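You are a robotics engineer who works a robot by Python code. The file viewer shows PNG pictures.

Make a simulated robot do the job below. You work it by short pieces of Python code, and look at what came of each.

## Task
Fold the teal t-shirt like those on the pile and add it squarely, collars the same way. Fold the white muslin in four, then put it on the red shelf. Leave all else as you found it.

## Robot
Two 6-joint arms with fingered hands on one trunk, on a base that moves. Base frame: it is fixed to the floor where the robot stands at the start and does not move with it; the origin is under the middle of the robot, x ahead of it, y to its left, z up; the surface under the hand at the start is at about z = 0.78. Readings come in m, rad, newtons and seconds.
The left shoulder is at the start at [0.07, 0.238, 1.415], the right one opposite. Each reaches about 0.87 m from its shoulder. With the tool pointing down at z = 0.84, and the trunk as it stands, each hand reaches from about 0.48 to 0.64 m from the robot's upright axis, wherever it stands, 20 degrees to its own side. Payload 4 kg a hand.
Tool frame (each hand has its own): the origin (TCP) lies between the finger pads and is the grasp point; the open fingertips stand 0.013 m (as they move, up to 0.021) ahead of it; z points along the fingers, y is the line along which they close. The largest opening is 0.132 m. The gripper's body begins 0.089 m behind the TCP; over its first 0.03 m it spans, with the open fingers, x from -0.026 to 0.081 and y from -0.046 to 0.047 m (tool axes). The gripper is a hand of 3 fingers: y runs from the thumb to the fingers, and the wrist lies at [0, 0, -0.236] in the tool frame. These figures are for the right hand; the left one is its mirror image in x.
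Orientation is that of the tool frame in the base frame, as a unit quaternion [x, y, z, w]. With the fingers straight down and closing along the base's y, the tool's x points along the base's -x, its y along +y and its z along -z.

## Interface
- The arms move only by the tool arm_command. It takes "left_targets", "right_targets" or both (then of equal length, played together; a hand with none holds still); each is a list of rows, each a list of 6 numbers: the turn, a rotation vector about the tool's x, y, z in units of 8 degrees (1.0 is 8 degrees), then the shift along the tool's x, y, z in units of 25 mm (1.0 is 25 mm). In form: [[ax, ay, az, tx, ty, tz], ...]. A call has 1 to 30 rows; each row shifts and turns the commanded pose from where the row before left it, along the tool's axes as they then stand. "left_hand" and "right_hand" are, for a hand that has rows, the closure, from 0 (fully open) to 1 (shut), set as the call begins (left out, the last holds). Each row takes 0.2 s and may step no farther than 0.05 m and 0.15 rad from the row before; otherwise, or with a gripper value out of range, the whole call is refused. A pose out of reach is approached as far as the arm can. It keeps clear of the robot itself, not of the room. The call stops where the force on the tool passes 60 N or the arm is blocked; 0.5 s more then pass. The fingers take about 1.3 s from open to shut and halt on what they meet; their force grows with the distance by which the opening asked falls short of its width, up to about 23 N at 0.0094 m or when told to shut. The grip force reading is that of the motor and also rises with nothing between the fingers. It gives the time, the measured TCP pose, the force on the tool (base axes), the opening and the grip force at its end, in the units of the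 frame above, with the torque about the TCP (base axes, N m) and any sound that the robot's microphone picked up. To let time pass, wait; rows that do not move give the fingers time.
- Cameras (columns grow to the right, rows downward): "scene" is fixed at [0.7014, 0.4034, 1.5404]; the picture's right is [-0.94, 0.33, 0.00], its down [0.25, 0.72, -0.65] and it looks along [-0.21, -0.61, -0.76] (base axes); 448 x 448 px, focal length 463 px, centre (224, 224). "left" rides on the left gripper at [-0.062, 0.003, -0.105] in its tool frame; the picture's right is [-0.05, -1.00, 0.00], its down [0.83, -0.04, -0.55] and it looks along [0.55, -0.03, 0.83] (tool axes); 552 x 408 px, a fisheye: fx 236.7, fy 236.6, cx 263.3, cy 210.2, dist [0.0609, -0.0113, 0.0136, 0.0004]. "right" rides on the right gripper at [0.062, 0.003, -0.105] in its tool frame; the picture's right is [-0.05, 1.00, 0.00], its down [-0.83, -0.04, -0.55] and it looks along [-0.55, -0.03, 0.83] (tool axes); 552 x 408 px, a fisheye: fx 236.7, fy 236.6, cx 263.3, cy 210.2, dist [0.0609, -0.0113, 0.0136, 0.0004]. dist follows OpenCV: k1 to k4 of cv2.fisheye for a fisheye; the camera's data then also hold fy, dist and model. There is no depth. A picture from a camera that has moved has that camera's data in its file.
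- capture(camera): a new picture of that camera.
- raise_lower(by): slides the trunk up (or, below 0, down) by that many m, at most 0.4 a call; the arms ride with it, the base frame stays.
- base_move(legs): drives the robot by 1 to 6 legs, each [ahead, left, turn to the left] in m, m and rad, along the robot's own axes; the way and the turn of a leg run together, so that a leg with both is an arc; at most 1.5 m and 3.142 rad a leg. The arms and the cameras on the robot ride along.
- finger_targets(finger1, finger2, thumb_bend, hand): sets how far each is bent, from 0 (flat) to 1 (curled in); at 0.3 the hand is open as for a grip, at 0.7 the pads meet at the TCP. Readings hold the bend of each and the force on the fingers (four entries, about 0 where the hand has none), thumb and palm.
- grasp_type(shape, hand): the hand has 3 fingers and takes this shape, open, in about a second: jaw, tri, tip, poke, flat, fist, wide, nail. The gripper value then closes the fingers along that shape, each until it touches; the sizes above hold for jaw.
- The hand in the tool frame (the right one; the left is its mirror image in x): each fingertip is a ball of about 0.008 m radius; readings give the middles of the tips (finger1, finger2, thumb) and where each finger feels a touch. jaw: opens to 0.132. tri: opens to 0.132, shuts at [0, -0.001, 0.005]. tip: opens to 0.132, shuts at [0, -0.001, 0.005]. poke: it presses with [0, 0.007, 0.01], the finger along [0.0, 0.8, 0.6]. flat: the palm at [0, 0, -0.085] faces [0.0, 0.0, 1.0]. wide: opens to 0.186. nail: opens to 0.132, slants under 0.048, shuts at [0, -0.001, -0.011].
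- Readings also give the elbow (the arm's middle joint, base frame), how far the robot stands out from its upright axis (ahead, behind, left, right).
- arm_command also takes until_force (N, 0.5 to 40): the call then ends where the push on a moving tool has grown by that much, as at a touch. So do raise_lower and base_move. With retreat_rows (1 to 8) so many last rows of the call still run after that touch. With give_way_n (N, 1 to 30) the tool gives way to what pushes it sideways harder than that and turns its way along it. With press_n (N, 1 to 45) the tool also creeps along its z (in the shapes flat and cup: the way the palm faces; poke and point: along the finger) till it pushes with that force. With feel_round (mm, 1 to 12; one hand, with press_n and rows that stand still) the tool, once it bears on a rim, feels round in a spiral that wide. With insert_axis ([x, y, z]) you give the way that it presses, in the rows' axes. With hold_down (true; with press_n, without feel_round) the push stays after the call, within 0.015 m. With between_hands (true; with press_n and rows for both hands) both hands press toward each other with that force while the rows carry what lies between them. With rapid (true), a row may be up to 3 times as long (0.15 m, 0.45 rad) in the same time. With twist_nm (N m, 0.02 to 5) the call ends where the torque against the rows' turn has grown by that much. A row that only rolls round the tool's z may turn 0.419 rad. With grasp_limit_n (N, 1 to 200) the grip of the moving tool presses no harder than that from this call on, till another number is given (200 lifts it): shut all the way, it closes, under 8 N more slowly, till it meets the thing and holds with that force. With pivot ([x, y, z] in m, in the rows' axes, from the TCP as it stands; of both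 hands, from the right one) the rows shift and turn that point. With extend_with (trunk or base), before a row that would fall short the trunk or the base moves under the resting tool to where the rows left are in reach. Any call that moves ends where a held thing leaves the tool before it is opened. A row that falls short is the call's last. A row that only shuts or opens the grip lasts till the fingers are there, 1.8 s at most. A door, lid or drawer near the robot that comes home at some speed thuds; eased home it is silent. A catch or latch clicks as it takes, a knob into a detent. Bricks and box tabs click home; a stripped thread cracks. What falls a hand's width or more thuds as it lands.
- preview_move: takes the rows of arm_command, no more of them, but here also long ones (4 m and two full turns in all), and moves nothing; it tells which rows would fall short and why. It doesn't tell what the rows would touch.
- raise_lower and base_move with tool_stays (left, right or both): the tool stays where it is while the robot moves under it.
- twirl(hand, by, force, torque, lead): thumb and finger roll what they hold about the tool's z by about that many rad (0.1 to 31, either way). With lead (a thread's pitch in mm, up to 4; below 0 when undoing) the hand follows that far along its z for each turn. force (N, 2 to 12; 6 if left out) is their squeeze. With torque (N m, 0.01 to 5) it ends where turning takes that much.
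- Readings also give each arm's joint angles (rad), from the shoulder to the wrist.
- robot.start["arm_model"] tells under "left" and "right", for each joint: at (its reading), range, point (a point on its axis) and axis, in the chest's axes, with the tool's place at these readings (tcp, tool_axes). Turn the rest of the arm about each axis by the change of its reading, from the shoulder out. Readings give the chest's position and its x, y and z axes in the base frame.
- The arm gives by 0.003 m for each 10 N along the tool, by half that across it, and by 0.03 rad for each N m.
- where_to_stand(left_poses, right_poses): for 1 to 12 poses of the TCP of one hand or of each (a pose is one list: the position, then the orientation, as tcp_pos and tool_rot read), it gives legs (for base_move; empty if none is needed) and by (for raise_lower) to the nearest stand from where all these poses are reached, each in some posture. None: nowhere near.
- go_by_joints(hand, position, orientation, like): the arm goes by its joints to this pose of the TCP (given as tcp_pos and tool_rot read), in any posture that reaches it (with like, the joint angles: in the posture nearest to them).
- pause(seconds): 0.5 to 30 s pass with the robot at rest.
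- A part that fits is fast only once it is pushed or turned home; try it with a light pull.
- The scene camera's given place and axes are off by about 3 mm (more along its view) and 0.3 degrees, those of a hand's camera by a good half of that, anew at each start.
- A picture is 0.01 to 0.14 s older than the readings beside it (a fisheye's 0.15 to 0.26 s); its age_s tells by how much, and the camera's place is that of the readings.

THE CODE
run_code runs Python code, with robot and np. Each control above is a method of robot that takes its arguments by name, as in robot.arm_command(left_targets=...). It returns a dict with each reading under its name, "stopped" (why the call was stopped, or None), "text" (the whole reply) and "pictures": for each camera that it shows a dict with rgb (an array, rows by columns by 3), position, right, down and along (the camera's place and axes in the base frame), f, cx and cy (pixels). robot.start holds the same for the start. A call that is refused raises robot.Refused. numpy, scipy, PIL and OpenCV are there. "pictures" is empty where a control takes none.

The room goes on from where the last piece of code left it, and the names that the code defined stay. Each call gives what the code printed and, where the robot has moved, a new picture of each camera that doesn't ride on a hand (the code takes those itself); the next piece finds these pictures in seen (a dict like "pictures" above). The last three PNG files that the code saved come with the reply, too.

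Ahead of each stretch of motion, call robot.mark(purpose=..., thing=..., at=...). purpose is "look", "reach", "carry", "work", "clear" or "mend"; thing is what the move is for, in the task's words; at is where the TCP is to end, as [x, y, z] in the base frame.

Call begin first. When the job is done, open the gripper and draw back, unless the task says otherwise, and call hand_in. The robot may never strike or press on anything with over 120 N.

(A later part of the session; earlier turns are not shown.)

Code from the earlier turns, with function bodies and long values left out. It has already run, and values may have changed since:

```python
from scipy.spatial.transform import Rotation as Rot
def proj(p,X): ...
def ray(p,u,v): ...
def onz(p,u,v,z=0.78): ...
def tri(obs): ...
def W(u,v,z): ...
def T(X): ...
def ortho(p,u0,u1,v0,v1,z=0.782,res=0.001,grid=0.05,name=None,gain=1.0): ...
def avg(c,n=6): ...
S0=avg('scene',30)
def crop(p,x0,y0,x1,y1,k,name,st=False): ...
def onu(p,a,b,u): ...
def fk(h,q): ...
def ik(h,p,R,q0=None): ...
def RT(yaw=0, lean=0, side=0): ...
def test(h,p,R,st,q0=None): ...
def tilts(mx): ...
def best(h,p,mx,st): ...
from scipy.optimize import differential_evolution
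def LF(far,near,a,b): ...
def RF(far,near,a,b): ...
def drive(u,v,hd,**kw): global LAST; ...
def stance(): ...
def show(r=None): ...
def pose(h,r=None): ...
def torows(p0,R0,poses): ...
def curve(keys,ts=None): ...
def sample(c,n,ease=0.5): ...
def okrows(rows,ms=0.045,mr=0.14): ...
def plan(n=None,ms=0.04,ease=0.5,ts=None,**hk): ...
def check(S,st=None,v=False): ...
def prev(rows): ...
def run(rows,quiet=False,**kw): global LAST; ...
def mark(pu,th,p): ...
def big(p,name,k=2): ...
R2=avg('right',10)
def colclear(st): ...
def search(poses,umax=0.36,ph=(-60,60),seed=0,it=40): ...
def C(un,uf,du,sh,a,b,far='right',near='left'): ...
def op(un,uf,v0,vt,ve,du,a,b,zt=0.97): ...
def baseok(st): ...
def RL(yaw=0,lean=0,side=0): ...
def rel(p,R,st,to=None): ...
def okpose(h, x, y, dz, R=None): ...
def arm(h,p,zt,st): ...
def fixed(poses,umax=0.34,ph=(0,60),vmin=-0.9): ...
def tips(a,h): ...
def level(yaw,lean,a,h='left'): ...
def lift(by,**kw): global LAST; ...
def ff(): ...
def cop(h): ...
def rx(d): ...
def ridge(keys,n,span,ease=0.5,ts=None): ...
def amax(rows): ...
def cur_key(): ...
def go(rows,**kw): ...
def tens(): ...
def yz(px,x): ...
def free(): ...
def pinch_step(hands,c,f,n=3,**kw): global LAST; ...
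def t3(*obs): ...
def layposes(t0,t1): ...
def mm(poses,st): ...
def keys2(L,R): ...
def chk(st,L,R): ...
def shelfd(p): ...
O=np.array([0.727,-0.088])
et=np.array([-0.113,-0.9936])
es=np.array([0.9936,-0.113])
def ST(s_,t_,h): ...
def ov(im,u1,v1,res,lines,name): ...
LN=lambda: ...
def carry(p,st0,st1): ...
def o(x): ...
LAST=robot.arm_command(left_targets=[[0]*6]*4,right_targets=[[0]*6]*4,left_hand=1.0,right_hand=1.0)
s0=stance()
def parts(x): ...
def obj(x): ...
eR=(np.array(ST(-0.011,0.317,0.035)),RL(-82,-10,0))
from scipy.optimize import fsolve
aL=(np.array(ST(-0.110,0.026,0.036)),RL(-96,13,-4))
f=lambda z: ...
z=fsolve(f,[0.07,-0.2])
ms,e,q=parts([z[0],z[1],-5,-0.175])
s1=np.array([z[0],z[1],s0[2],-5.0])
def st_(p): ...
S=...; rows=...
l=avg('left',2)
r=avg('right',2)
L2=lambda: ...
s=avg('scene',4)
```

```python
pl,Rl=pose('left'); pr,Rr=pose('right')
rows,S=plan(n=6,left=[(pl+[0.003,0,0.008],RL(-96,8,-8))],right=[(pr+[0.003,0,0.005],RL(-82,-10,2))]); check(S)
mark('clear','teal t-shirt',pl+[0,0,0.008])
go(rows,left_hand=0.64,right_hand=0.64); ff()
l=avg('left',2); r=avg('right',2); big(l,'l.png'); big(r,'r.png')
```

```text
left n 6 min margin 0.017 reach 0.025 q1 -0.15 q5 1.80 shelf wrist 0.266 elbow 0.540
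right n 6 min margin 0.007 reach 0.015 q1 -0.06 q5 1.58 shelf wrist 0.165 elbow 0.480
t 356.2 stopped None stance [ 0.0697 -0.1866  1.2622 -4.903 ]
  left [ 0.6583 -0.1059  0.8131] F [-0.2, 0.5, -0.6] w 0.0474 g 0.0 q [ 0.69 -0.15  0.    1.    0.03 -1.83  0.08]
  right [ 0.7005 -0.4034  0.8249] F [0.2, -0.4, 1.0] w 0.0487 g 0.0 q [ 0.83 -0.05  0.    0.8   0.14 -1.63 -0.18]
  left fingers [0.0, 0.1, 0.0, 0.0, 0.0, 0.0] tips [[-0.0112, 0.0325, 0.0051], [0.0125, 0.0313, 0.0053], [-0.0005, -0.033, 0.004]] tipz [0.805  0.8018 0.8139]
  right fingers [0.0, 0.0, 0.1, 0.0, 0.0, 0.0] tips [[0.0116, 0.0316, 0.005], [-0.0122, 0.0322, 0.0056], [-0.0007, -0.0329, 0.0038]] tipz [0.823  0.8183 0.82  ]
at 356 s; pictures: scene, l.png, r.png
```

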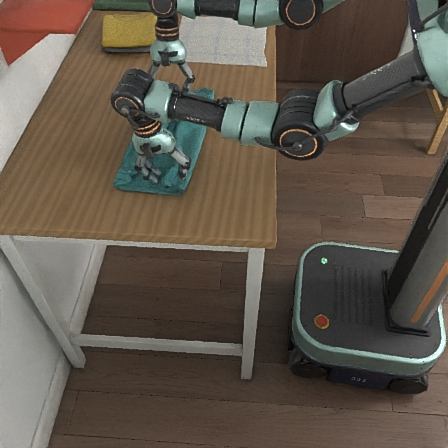

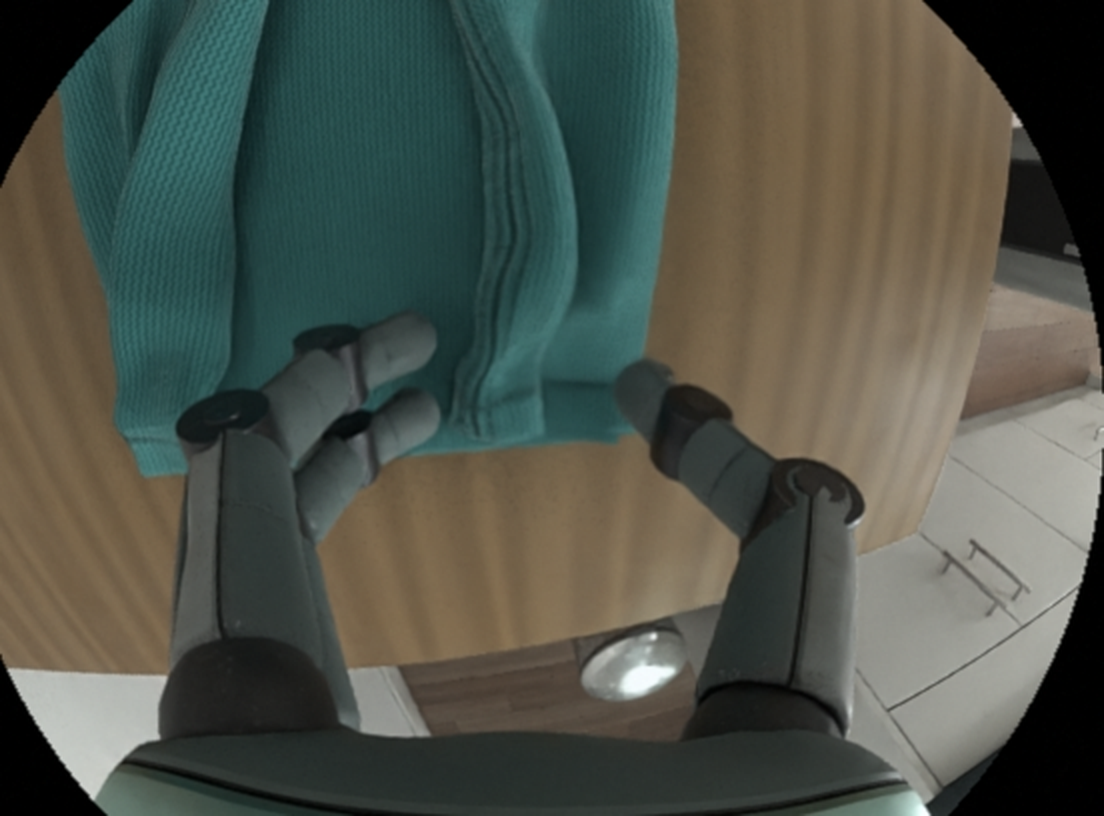

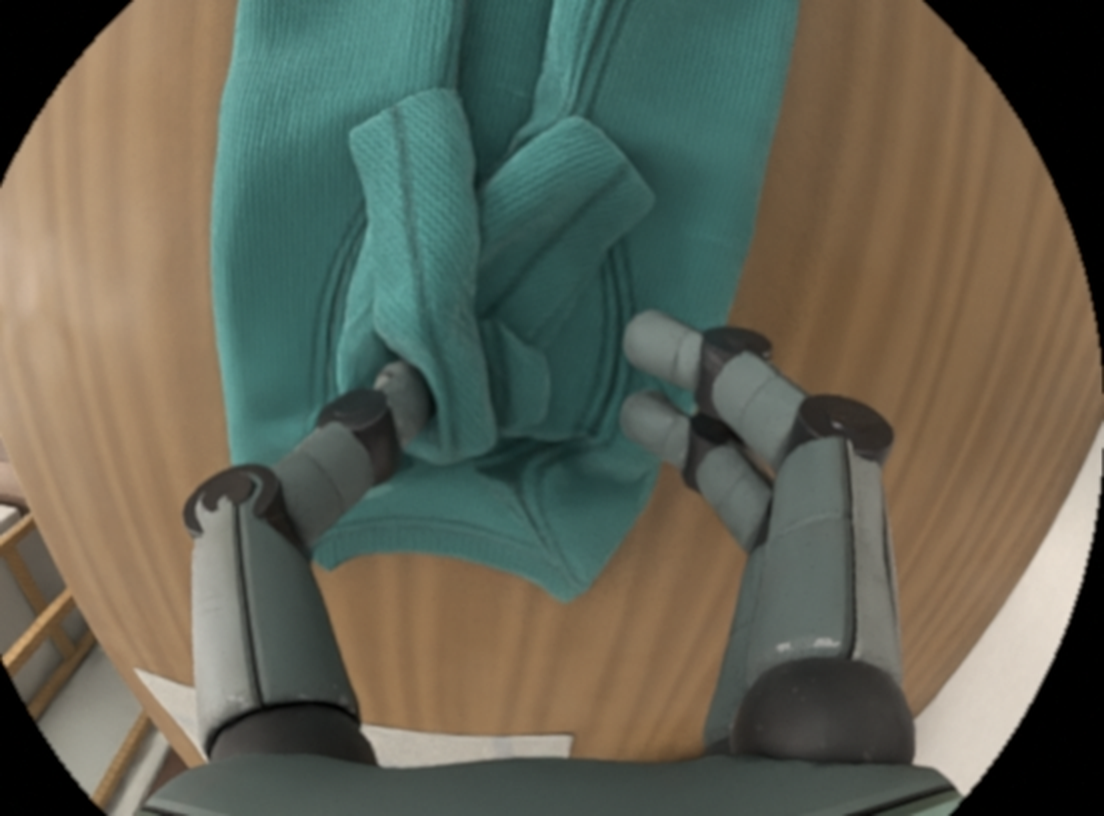

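```python
r=avg('right',6); crop(r,150,140,290,260,7,'r.png',True)
s=avg('scene',6); crop(s,135,55,225,135,10,'s.png',True)
print(LAST['right_force'],LAST['right_finger forces'], [k for k in LAST if 'touch' in k.lower()])
```

```text
[0.2, -0.4, 1.0] [0.0, 0.0, 0.1, 0.0, 0.0, 0.0] []
at 356 s; pictures: r.png, s.png
```

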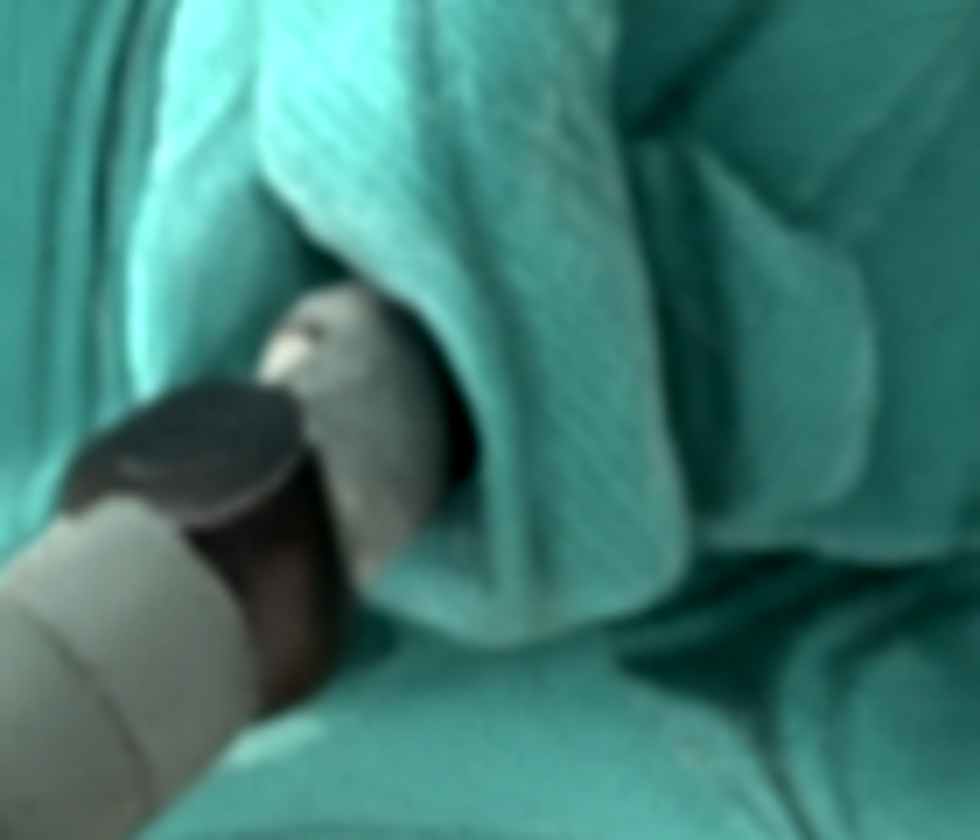

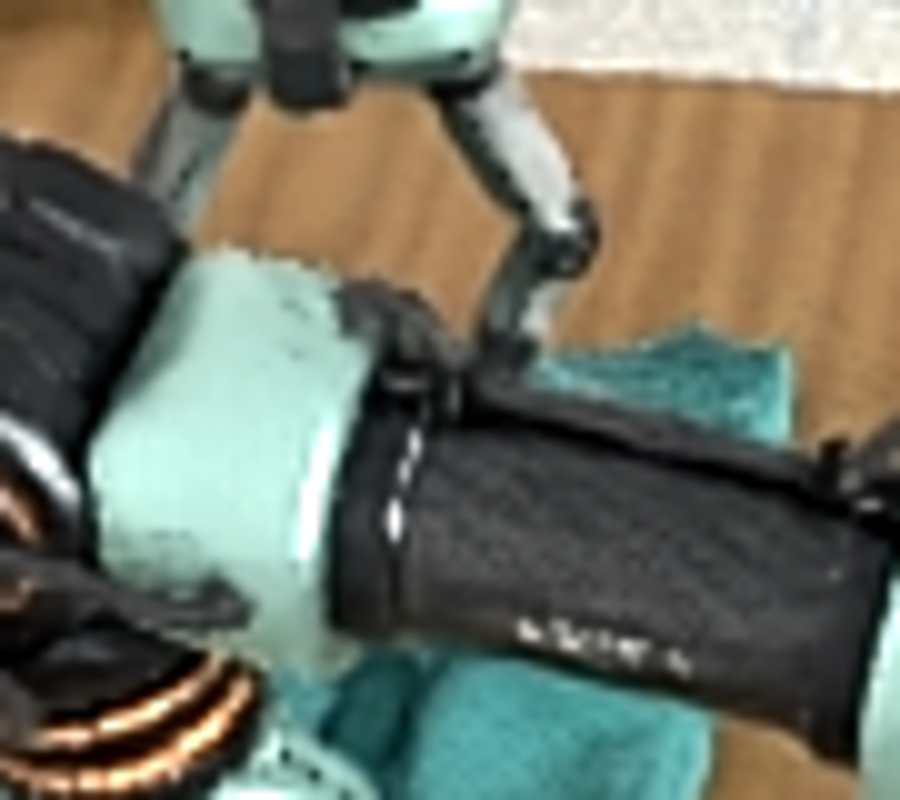

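```python
pl,Rl=pose('left'); pr,Rr=pose('right')
rows,S=plan(n=4,left=[(pl+[0,0,0.02],Rl)],right=[(pr+[-0.003,0,0.02],Rr)]); check(S)
go(rows); 
r=avg('right',3); big(r,'r.png')
```

```text
left n 4 min margin 0.035 reach 0.047 q1 -0.15 q5 1.86 shelf wrist 0.278 elbow 0.556
right n 4 min margin 0.015 reach 0.023 q1 -0.06 q5 1.67 shelf wrist 0.170 elbow 0.486
t 357.4 stopped None stance [ 0.0697 -0.1866  1.2622 -4.903 ]
  left [ 0.658  -0.1066  0.8332] F [0.0, 0.6, -1.0] w 0.0474 g 0.0 q [ 0.7  -0.16  0.    1.05  0.03 -1.88  0.08]
  right [ 0.6973 -0.403   0.8451] F [0.5, -0.5, 0.9] w 0.0487 g 0.0 q [ 0.82 -0.06  0.    0.89  0.14 -1.7  -0.16]
at 357 s; pictures: scene, r.png
```

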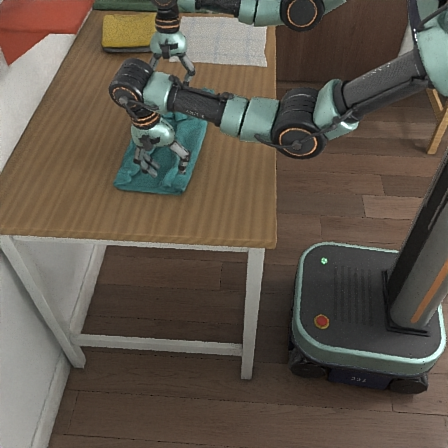

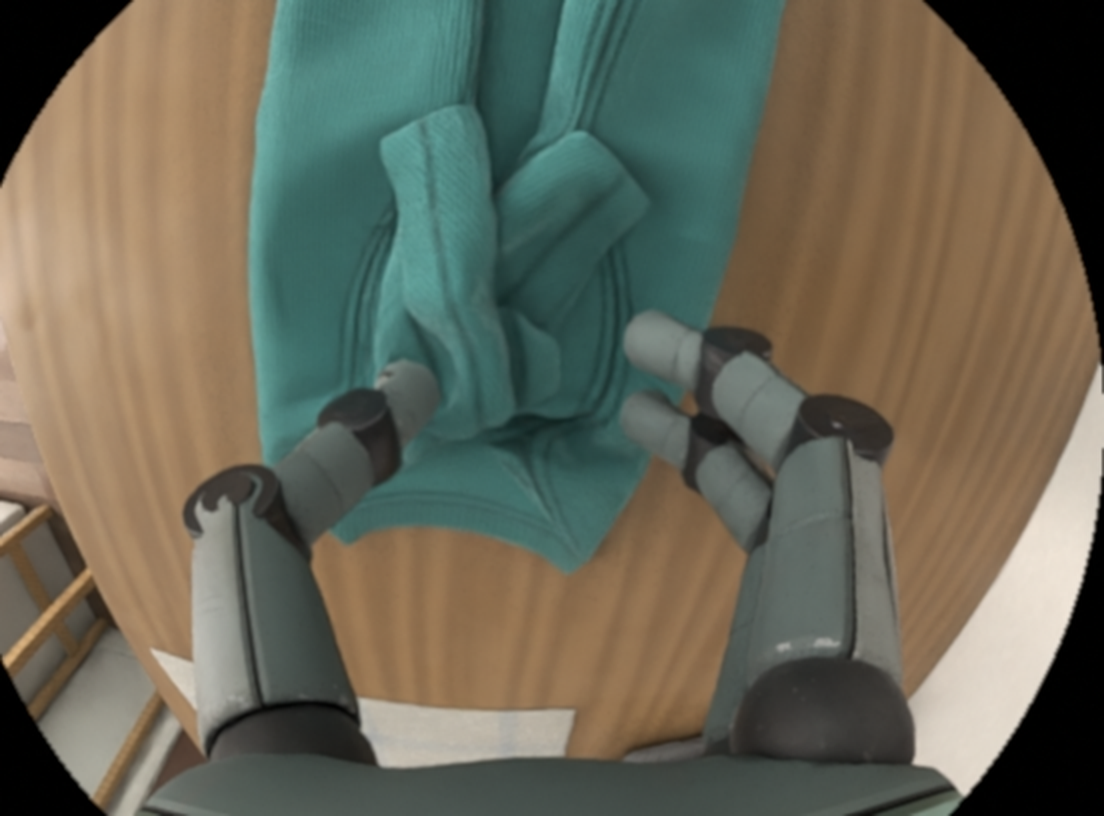

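```python
print({k:[np.round(j['range'],2).tolist() for j in v['joints']] if 'joints' in v else list(v) for k,v in robot.start['arm_model'].items() if k=='right'})
sc=-0.018
PH=[('right',np.array(ST(sc,0.02,0.011)),RL(-6.5)),('right',np.array(ST(sc,0.02,0.075)),RL(-6.5,0,3)),('right',np.array(ST(sc,0.21,0.15)),RL(-6.5,10,0)),('right',np.array(ST(sc,0.405,0.045)),RL(-6.5,8,8)),('right',np.array(ST(sc,0.225,0.02)),RL(-6.5,0,-20))]
def o(st): 
    A=[arm(h,p,R[:,2],st) for h,p,R in PH]
    return -min([a['m'] for a in A]+[min(a['sh'] for a in A),baseok(st)+0.02,0.03])+0.0001*abs(st[3])+0.01*abs(st[2]-1.27)
for seed in (0,1):
    r_=differential_evolution(o,[(0,0.3),(-0.25,0.2),(1.15,1.45),(-45,20)],seed=seed,maxiter=150,tol=1e-5,polish=False); x=r_.x
    print(np.round(x,3),[round(arm(h,p,R[:,2],x)['m'],3) for h,p,R in PH],round(baseok(x),3))
```

```text
{'right': ['at', 'range', 'point', 'axis', 'slides', 'tcp', 'tool_axes']}
[0.113 0.037 1.304 0.   ] [np.float64(0.03), np.float64(0.033), np.float64(0.03), np.float64(0.03), np.float64(0.046)] 0.037
[0.14  0.073 1.302 0.   ] [np.float64(0.042), np.float64(0.044), np.float64(0.03), np.float64(0.03), np.float64(0.068)] 0.01
at 357 s; pictures: none, as the robot has not moved
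```

```python
print(np.round(robot.start['arm_model']['right']['range'],2).tolist())
sH=np.array([0.113,0.037,1.29,0.0])
print([round(arm(h,p,R[:,2],sH)['m'],3) for h,p,R in PH])
cur=stance()
def torob(p,st): 
    Q=Rot.from_euler('z',-st[3],degrees=True).as_matrix(); return Q@(np.array(p)-[st[0],st[1],0])
def fromrob(p,st): 
    Q=Rot.from_euler('z',st[3],degrees=True).as_matrix(); return Q@np.array(p)+[st[0],st[1],0]
print(torob(pose('left')[0],cur),torob(pose('right')[0],cur))
sH[2]=cur[2]; print([round(arm(h,p,R[:,2],sH)['m'],3) for h,p,R in PH])
for pk in [((0.33,0.30,0.93),RL(-90,0,25)),((0.30,0.32,0.92),RL(-90,0,30)),((0.28,0.33,0.95),RL(-90,0,45)),((0.36,0.33,0.9),RL(-90,0,15))]:
    a=arm('left',np.array(pk[0]),pk[1][:,2],np.array([0,0,cur[2],0])); print(pk[0],'m %.3f in %.3f q5 %.2f q3 %.2f'%(a['m'],a['in'],a['q5'],a['q3']),np.round(a['el'],2))
```

```text
[[-1.15, 2.97], [-0.4, 2.57], [0.0, 0.0], [0.03, 2.51], [-2.86, 2.86], [-2.01, 2.01], [-3.0, 3.0]]
[np.float64(0.032), np.float64(0.031), np.float64(0.021), np.float64(0.036), np.float64(0.053)]
[0.5792 0.13   0.8332] [ 0.6437 -0.162   0.8451]
[np.float64(0.026), np.float64(0.029), np.float64(0.003), np.float64(0.046), np.float64(0.065)]
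(0.33, 0.3, 0.93) m -0.003 in 0.083 q5 1.50 q3 2.51 [0.01 0.48 1.05]
(0.3, 0.32, 0.92) m -0.003 in 0.128 q5 1.01 q3 2.51 [0.04 0.55 1.2 ]
(0.28, 0.33, 0.95) m -0.007 in 0.143 q5 1.02 q3 2.51 [0.08 0.56 1.23]
(0.36, 0.33, 0.9) m 0.022 in 0.128 q5 1.51 q3 2.41 [0.04 0.52 1.1 ]
at 357 s; pictures: none, as the robot has not moved
```

```python
sH=np.array([0.113,0.037,1.305,0.0])
for pk in [((0.38,0.255,0.90),RL(-90,0,15)),((0.36,0.25,0.90),RL(-90,0,20)),((0.40,0.25,0.91),RL(-90,0,20))]:
    a=arm('left',np.array(pk[0]),pk[1][:,2],np.array([0,0,sH[2],0])); print(pk[0],'m %.3f in %.3f q5 %.2f q3 %.2f'%(a['m'],a['in'],a['q5'],a['q3']),np.round(a['el'],2),np.round(a['w'],2))
HR=(np.array(ST(sc,0.02,0.085)),RL(-6.5,0,0))
b=rel(*HR,sH); 
pk=rel(np.array([0.37,0.255,0.905]),RL(-90,0,18),np.array([0,0,sH[2],0]))
print(np.round(b[0],3),np.round(pk[0],3))
```

```text
(0.38, 0.255, 0.9) m 0.034 in 0.037 q5 1.86 q3 2.32 [0.04 0.28 0.99] [0.32 0.26 1.13]
(0.36, 0.25, 0.9) m 0.020 in 0.028 q5 1.73 q3 2.42 [-0.01  0.27  0.99] [0.28 0.25 1.12]
(0.4, 0.25, 0.91) m 0.032 in 0.032 q5 1.79 q3 2.33 [0.04 0.27 0.99] [0.32 0.25 1.13]
[ 0.649 -0.38   0.826] [0.46  0.036 0.862]
at 357 s; pictures: none, as the robot has not moved
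```

```python
mark('reach','teal t-shirt',HR[0])
lift(sH[2]-stance()[2])
b=rel(*HR,sH); pk=rel(np.array([0.37,0.255,0.905]),RL(-90,0,18),np.array([0,0,sH[2],0]))
pl,Rl=pose('left')
rows,S=plan(ms=0.035,left=[(0.5*(pl+pk[0])+[0.01,0.03,0.01],RL(-95,5,5)),pk],right=[b]); check(S)
go(rows,left_hand=0.6,right_hand=0.66)
drive(sH[0],sH[1],0)
s=avg('scene',4); ov(ortho(s,0.50,0.88,-0.58,-0.02,z=0.788,res=0.0006,gain=1.4),0.88,-0.02,0.0006,L2(),'os.png')
r=avg('right',3); big(r,'r.png'); ov(ortho(r,0.56,0.84,-0.36,-0.02,z=0.787,res=0.0004,grid=0.02,gain=1.3),0.84,-0.02,0.0004,L2(),'or.png')
```

```text
t 358.5 stopped None stance [ 0.0697 -0.1866  1.3043 -4.903 ]
  left [ 0.659  -0.1056  0.8756] F [-0.1, 0.2, -0.8] w 0.0474 g 0.0 q [ 0.7  -0.16  0.    1.05  0.03 -1.89  0.08]
  right [ 0.6974 -0.403   0.8874] F [0.2, -0.4, 1.1] w 0.0487 g 0.1 q [ 0.82 -0.06  0.    0.89  0.14 -1.71 -0.16]
left n 12 min margin -0.003 reach 0.066 q1 -0.14 q5 2.01 shelf wrist 0.297 elbow 0.567
right n 12 min margin 0.022 reach 0.031 q1 -0.19 q5 1.77 shelf wrist 0.181 elbow 0.493
t 361.5 stopped None stance [ 0.0697 -0.1866  1.3043 -4.903 ]
  left [0.4594 0.0352 0.9044] F [0.0, 0.0, -0.5] w 0.0527 g 0.0 q [-0.28  0.13  0.    2.41  0.11 -1.8   0.1 ]
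  right [ 0.6493 -0.379   0.8687] F [-0.2, 0.0, 1.2] w 0.0456 g 0.0 q [ 0.62 -0.19  0.    1.17 -0.16 -1.79 -1.38]
t 363.6 stopped None stance [0.1097 0.0297 1.3043 0.8265]
  left [0.4785 0.2863 0.904 ] F [0.2, 0.5, -0.3] w 0.0527 g 0.0 q [-0.28  0.13  0.    2.41  0.11 -1.8   0.1 ]
  right [ 0.707  -0.1079  0.8692] F [-0.6, 0.3, 0.6] w 0.0456 g 0.2 q [ 0.62 -0.19  0.    1.17 -0.16 -1.79 -1.37]
at 364 s; pictures: scene, os.png, r.png, or.png
```

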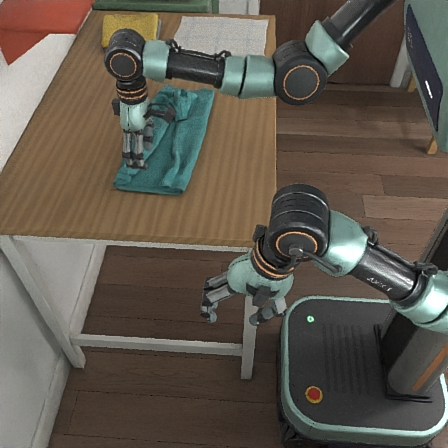

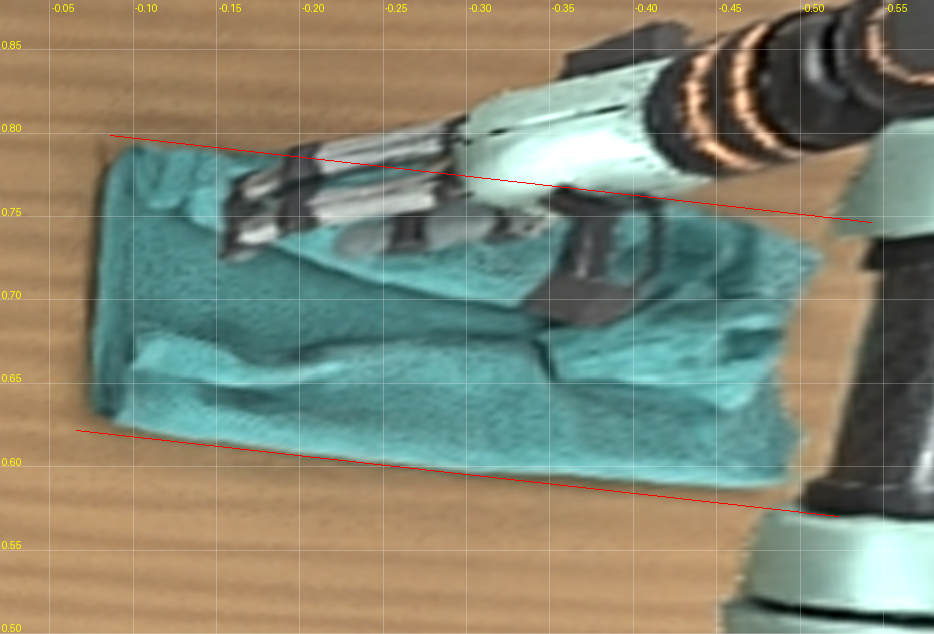

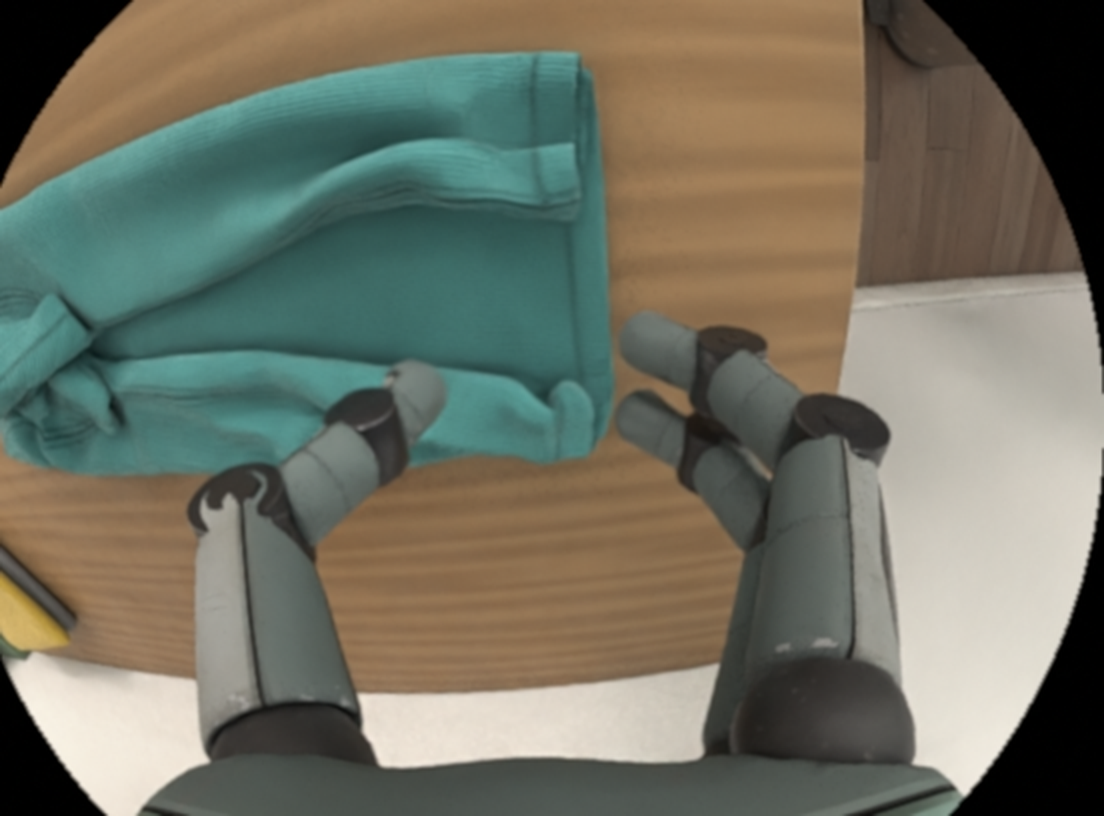

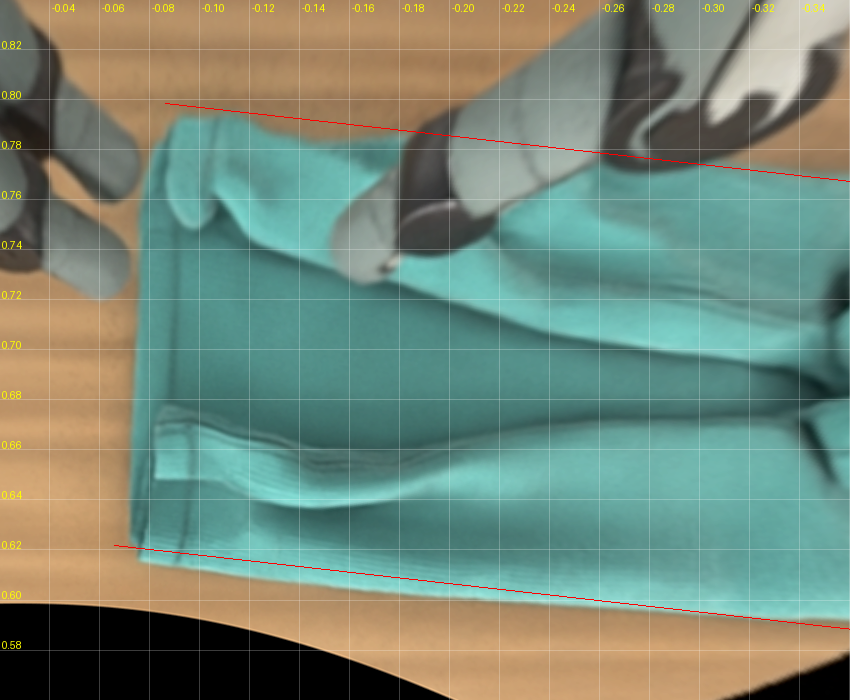

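```python
PH0=np.array([0.704,-0.100,0.797]); RH=RL(-4)
rows,S=plan(ms=0.02,right=[(PH0+[0,0,0.025],RH),(PH0,RH)]); check(S)
mark('reach','teal t-shirt',PH0)
go(rows,right_hand=0.66); ff()
mark('work','teal t-shirt',PH0-[0,0,0.002])
pinch_step(['right'],0.66,5,n=3)
pinch_step(['right'],0.8,5,n=4)
r=avg('right',1); big(r,'r0.png')
LAST=robot.arm_command(right_targets=[[0]*6]*4,right_hand=1.0); show(); ff()
r=avg('right',2); big(r,'r.png')
```

```text
right n 5 min margin 0.022 reach 0.039 q1 -0.19 q5 1.74 shelf wrist 0.251 elbow 0.499
t 365.6 stopped None stance [0.1097 0.0298 1.3043 0.8265]
  left [0.4783 0.2852 0.9045] F [0.0, 0.4, -0.2] w 0.0527 g 0.1 q [-0.28  0.13  0.    2.41  0.11 -1.8   0.1 ]
  right [ 0.7045 -0.1012  0.7968] F [-0.2, 0.4, 0.8] w 0.0456 g 0.2 q [ 0.62 -0.19  0.    0.94 -0.15 -1.57 -1.38]
  left fingers [0.0, 0.0, 0.0, 0.1, 0.1, 0.0] tips [[-0.0124, 0.0345, 0.0043], [0.0119, 0.0344, 0.0052], [0.0007, -0.0352, 0.0038]] tipz [0.9111 0.9102 0.89  ]
  right fingers [0.0, 0.0, 0.0, 0.1, 0.0, 0.0] tips [[0.0123, 0.0307, 0.0057], [-0.0117, 0.0307, 0.0055], [0.0002, -0.0305, 0.004]] tipz [0.7912 0.7913 0.7928]
t 366.7 stopped None stance [0.1097 0.0298 1.3044 0.8265]
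  left [0.4781 0.2854 0.9045] F [0.0, 0.2, -0.2] w 0.0527 g 0.1 q [-0.28  0.13  0.    2.41  0.11 -1.8   0.1 ]
  right [ 0.7051 -0.1009  0.795 ] F [-1.6, 1.0, 5.6] w 0.0459 g 0.1 q [ 0.62 -0.19  0.    0.93 -0.15 -1.56 -1.37]
  left fingers [0.0, 0.0, 0.1, 0.0, 0.0, 0.0] tips [[-0.0124, 0.0345, 0.0043], [0.0119, 0.0344, 0.0052], [0.0007, -0.0352, 0.0038]] tipz [0.9111 0.9102 0.89  ]
  right fingers [0.0, 0.1, 0.1, 0.0, 0.0, 0.0] tips [[0.0123, 0.0307, 0.0057], [-0.0117, 0.0307, 0.0055], [0.0002, -0.0305, 0.004]] tipz [0.7892 0.7894 0.7911]
t 368.0 stopped None stance [0.1098 0.0299 1.3042 0.8265]
  left [0.4785 0.2851 0.9045] F [0.2, 0.5, -0.2] w 0.0527 g 0.0 q [-0.28  0.13  0.    2.41  0.11 -1.8   0.1 ]
  right [ 0.7044 -0.1009  0.7932] F [-0.5, 0.2, 1.0] w 0.022 g 6.2 q [ 0.62 -0.19  0.    0.93 -0.15 -1.56 -1.38]
  left fingers [0.1, 0.1, 0.0, 0.0, 0.0, 0.0] tips [[-0.0124, 0.0345, 0.0043], [0.0119, 0.0344, 0.0052], [0.0007, -0.0352, 0.0038]] tipz [0.9111 0.9102 0.89  ]
  right fingers [0.0, 0.0, 0.0, 0.1, 0.1, 0.1] tips [[0.0115, 0.0139, 0.0018], [-0.0123, 0.0139, 0.0018], [-0.0004, -0.0102, -0.0001]] tipz [0.7915 0.7914 0.7933]
t 369.8 stopped None stance [0.1097 0.0298 1.3043 0.8265]
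  left [0.4782 0.2851 0.9046] F [0.1, 0.4, -0.4] w 0.0527 g 0.1 q [-0.28  0.13  0.    2.41  0.11 -1.8   0.1 ]
  right [ 0.7042 -0.1012  0.7938] F [-0.5, -0.2, 1.9] w 0.0096 g 14.0 q [ 0.62 -0.19  0.    0.93 -0.15 -1.56 -1.38]
  left fingers [0.1, 0.0, 0.0, 0.0, 0.0, 0.0] tips [[-0.0124, 0.0345, 0.0043], [0.0119, 0.0344, 0.0052], [0.0007, -0.0352, 0.0038]] tipz [0.9112 0.9103 0.8901]
  right fingers [0.0, 0.1, 0.1, 0.0, 0.0, 0.1] tips [[0.0119, 0.0091, 0.003], [-0.0122, 0.0097, 0.0025], [-0.0001, -0.0081, 0.0017]] tipz [0.7909 0.7913 0.7921]
at 370 s; pictures: scene, r0.png, r.png
```

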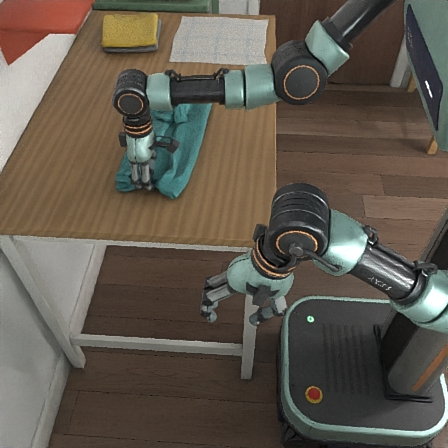

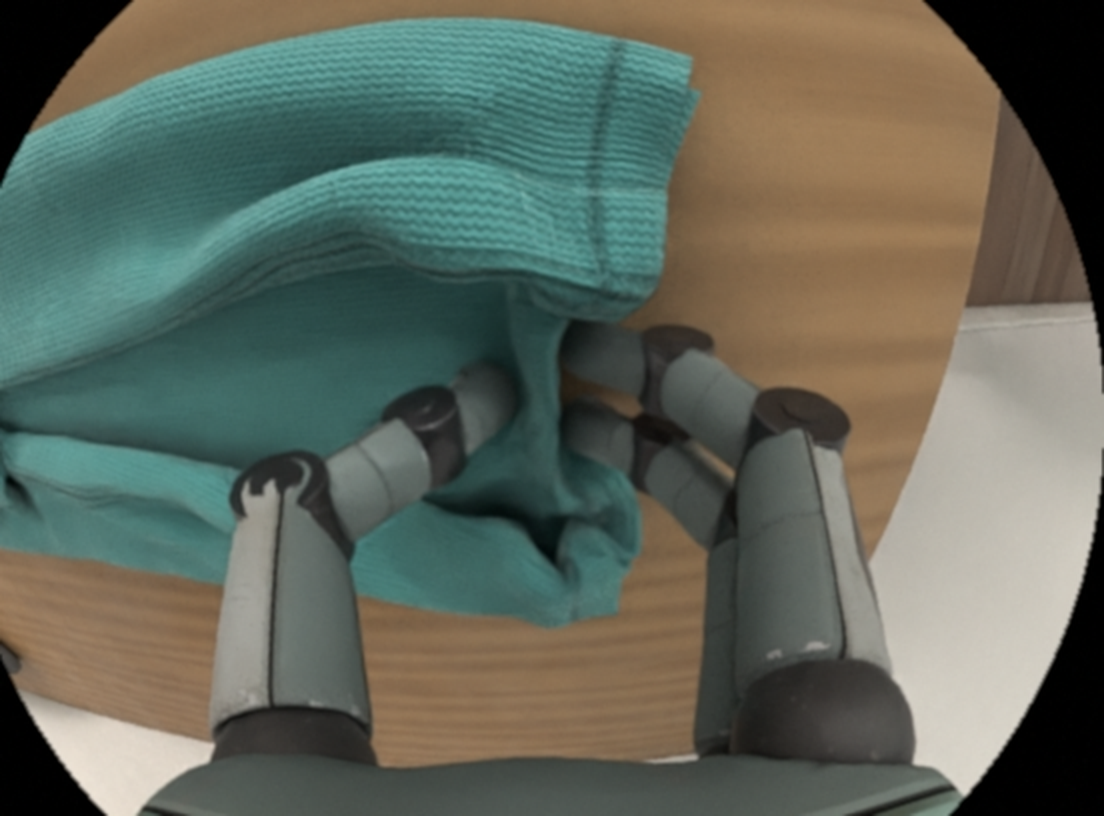

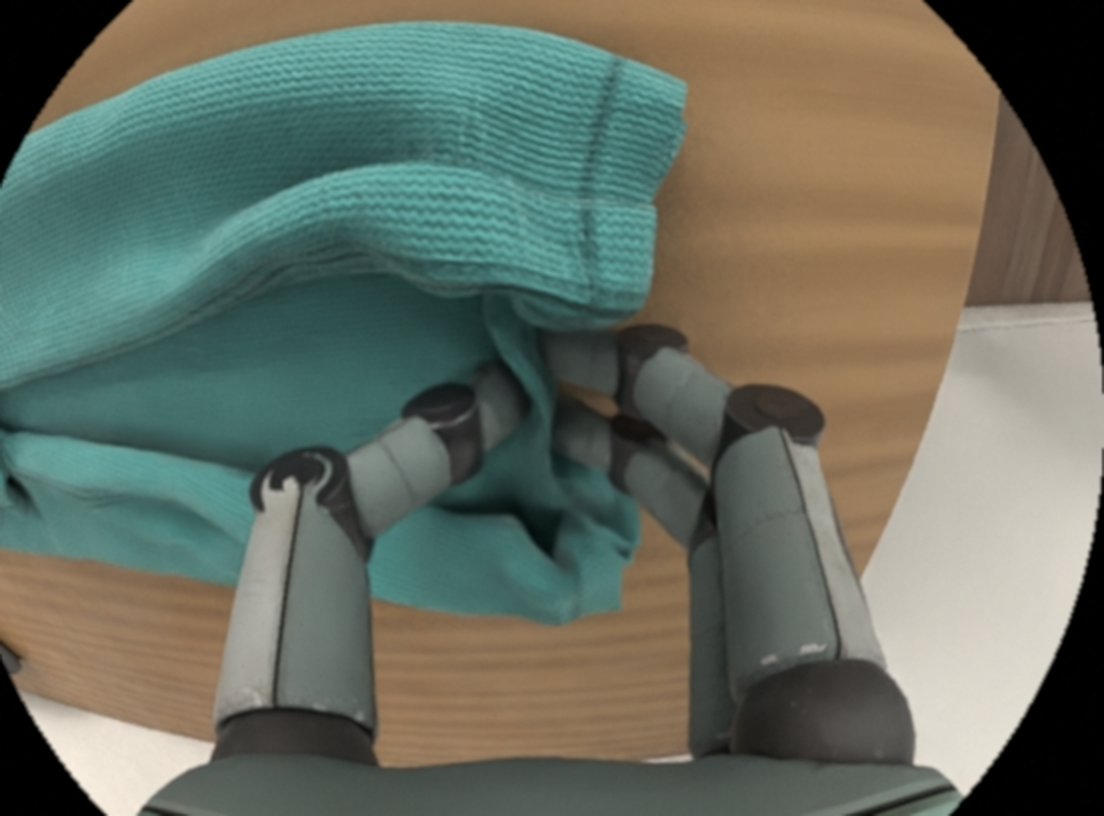

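```python
print(st_(pose('right')[0]))
rows,S=plan(ms=0.025,ts=[0,0.3,0.65,1],right=[(ST(sc,0.035,0.075),RL(-5,2,0)),(ST(sc,0.10,0.135),RL(-6,8,3)),(ST(sc,0.19,0.16),RL(-6.5,12,8))]); check(S)
mark('work','teal t-shirt',ST(sc,0.405,0.045))
go(rows)
s=avg('scene',4); crop(s,100,60,240,210,6,'s.png'); r=avg('right',3); big(r,'r.png')
```

```text
[-0.021  0.016  0.01 ]
right n 14 min margin 0.027 reach 0.042 q1 -0.18 q5 1.88 shelf wrist 0.243 elbow 0.499
t 373.7 stopped None stance [0.1098 0.0299 1.3043 0.8265]
  left [0.4783 0.2846 0.9047] F [0.0, 0.3, -0.2] w 0.0527 g 0.1 q [-0.28  0.13  0.    2.41  0.11 -1.8   0.1 ]
  right [ 0.6871 -0.2754  0.9425] F [-0.2, 0.3, 0.4] w 0.0087 g 13.8 q [ 0.44  0.32  0.    1.65  0.44 -1.85 -1.39]
at 374 s; pictures: scene, s.png, r.png
```

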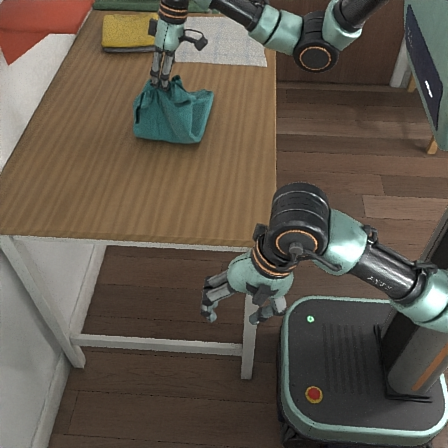

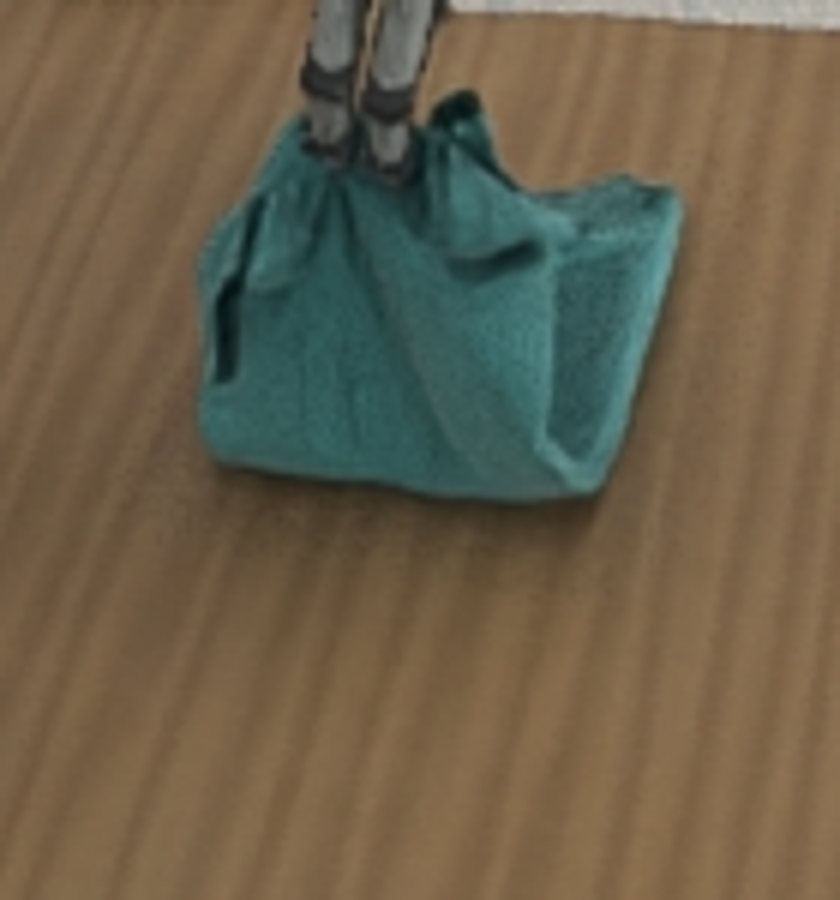

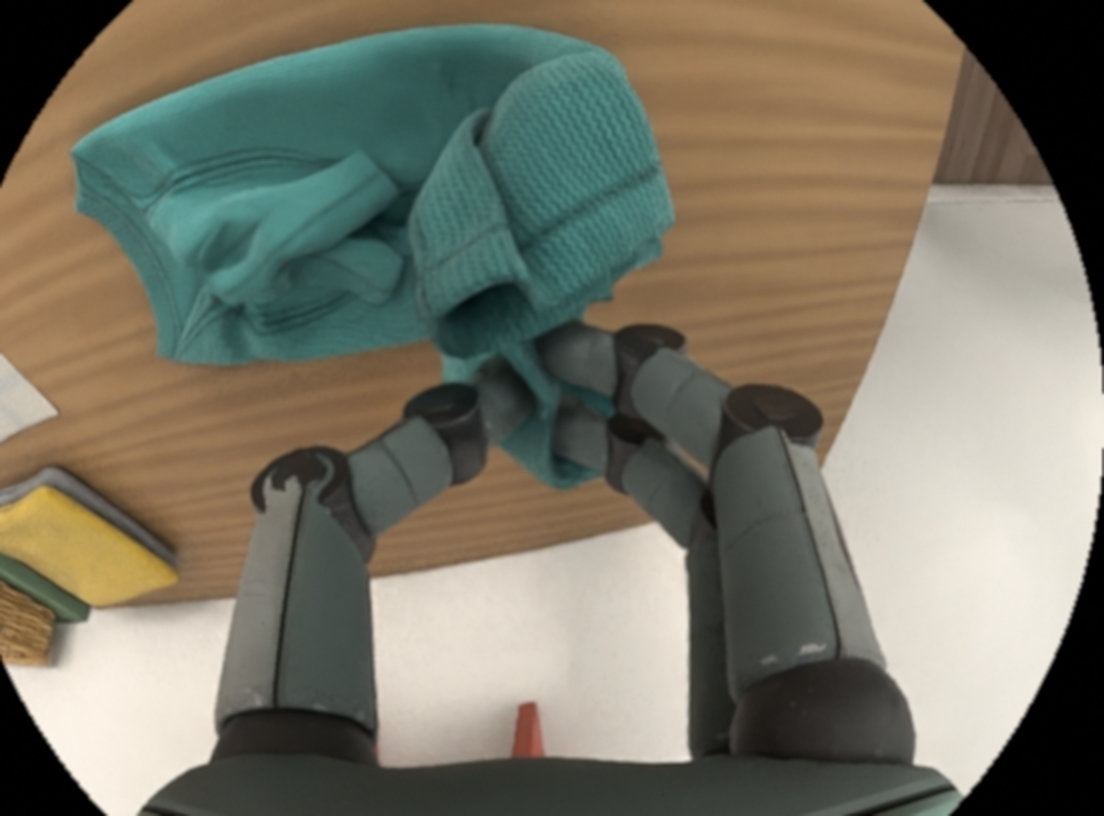

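```python
rows,S=plan(ms=0.028,ts=[0,0.5,1],right=[(ST(sc,0.31,0.125),RL(-6.5,10,12)),(ST(sc,0.392,0.052),RL(-6.5,10,16))]); check(S)
go(rows)
L3=lambda:L2()+[[ST(-0.12,0.205,0),ST(0.085,0.205,0)],[ST(-0.12,0.425,0),ST(0.085,0.425,0)]]
s=avg('scene',4); crop(s,120,55,240,175,7,'s.png'); r=avg('right',3); big(r,'r.png'); ov(ortho(r,0.55,0.85,-0.58,-0.22,z=0.795,res=0.0005,gain=1.3),0.85,-0.22,0.0005,L3(),'or.png')
```

```text
right n 11 min margin 0.030 reach 0.038 q1 0.36 q5 1.82 shelf wrist 0.247 elbow 0.527
t 377.0 stopped None stance [0.1097 0.0298 1.3043 0.8265]
  left [0.4783 0.2841 0.9048] F [-0.1, 0.1, 0.0] w 0.0527 g 0.1 q [-0.28  0.13  0.    2.41  0.11 -1.8   0.1 ]
  right [ 0.6641 -0.4754  0.836 ] F [-0.1, 0.6, 0.7] w 0.0084 g 13.5 q [ 0.47  0.68  0.    0.96  0.91 -1.44 -1.86]
at 377 s; pictures: scene, s.png, r.png, or.png
```

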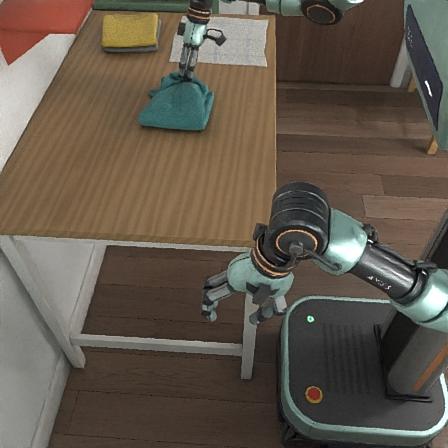

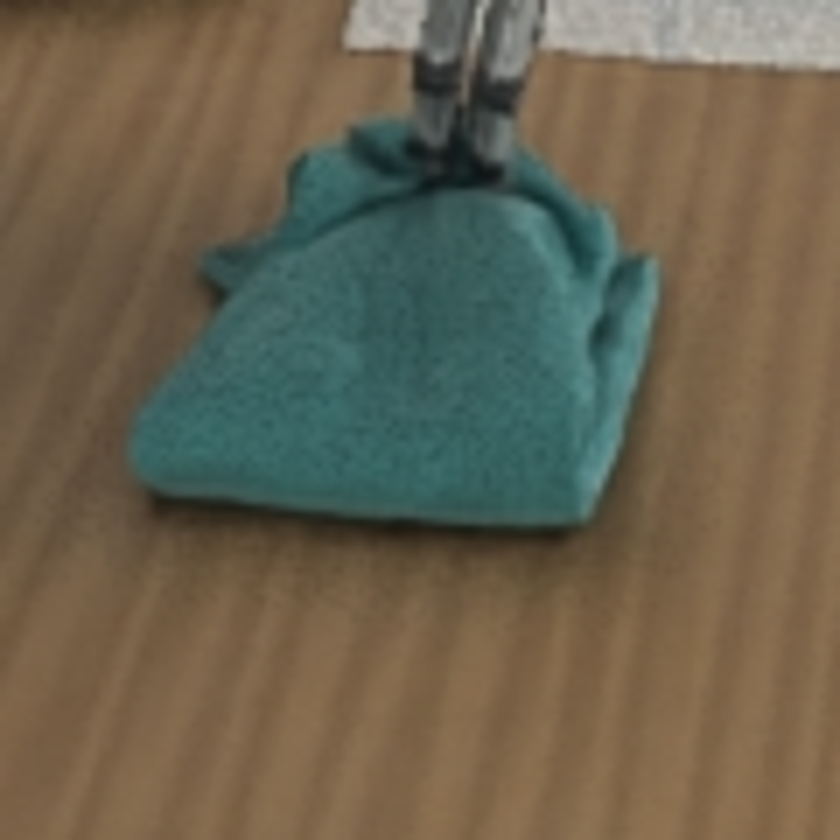

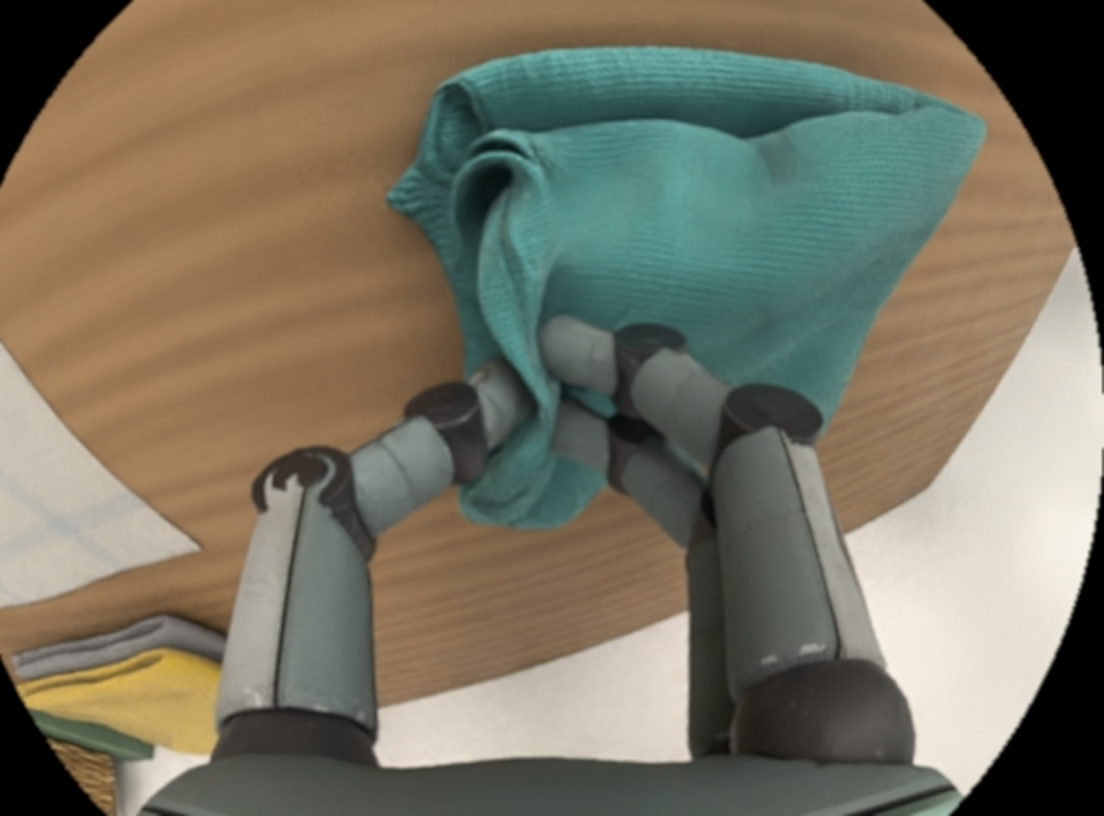

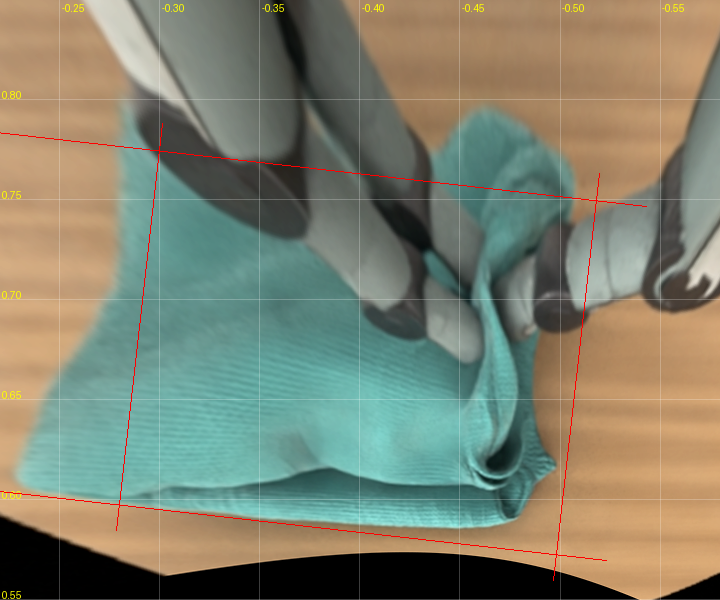

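```python
for nm,a,b in [('crease near',(204.5,125),(984,128)),('shoulder near',(213.3,91.8),(441,86))]:
    print(nm,end=' '); p=t3((s,*a),(r,b[0]/2,b[1]/2)); print('   s,t,h',st_(p))
print('neck near',st_(T(onz(r,387/2,197/2,0.785))))
print('neck far',st_(T(onz(s,120+200/7,55+258/7,0.785))))
for z in (0.79,0.80,0.81): print(z,'crease far',st_(T(onz(s,120+130/7,55+460/7,z))),'crease mid bottom',st_(T(onz(s,120+380/7,55+517/7,z))),'near',st_(T(onz(s,120+590/7,55+520/7,z))))
ov(ortho(s,0.52,0.85,-0.58,-0.2,z=0.795,res=0.0005,gain=1.4),0.85,-0.2,0.0005,L3(),'os.png')
# the pile for comparison
ortho(S0,0.72,1.05,-0.97,-0.6,z=0.81,res=0.0005,name='op.png',gain=1.4); ortho(R2,0.72,1.05,-0.97,-0.6,z=0.81,res=0.0005,name='op2.png',gain=1.2)
```

```text
crease near [ 0.5999 -0.2858  0.822 ] [0.0037 0.0037]
   s,t,h [-0.104  0.211  0.038]
shoulder near [ 0.5908 -0.477   0.7903] [0.0009 0.0009]
   s,t,h [-0.091  0.402  0.006]
neck near [-0.06   0.419  0.001]
neck far [0.09  0.377 0.001]
0.79 crease far [0.076 0.238 0.006] crease mid bottom [-0.025  0.222  0.006] near [-0.101  0.234  0.006]
0.8 crease far [0.071 0.226 0.016] crease mid bottom [-0.029  0.209  0.016] near [-0.104  0.221  0.016]
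0.81 crease far [0.065 0.213 0.026] crease mid bottom [-0.033  0.197  0.026] near [-0.107  0.209  0.026]
at 377 s; pictures: os.png, op.png, op2.png
```

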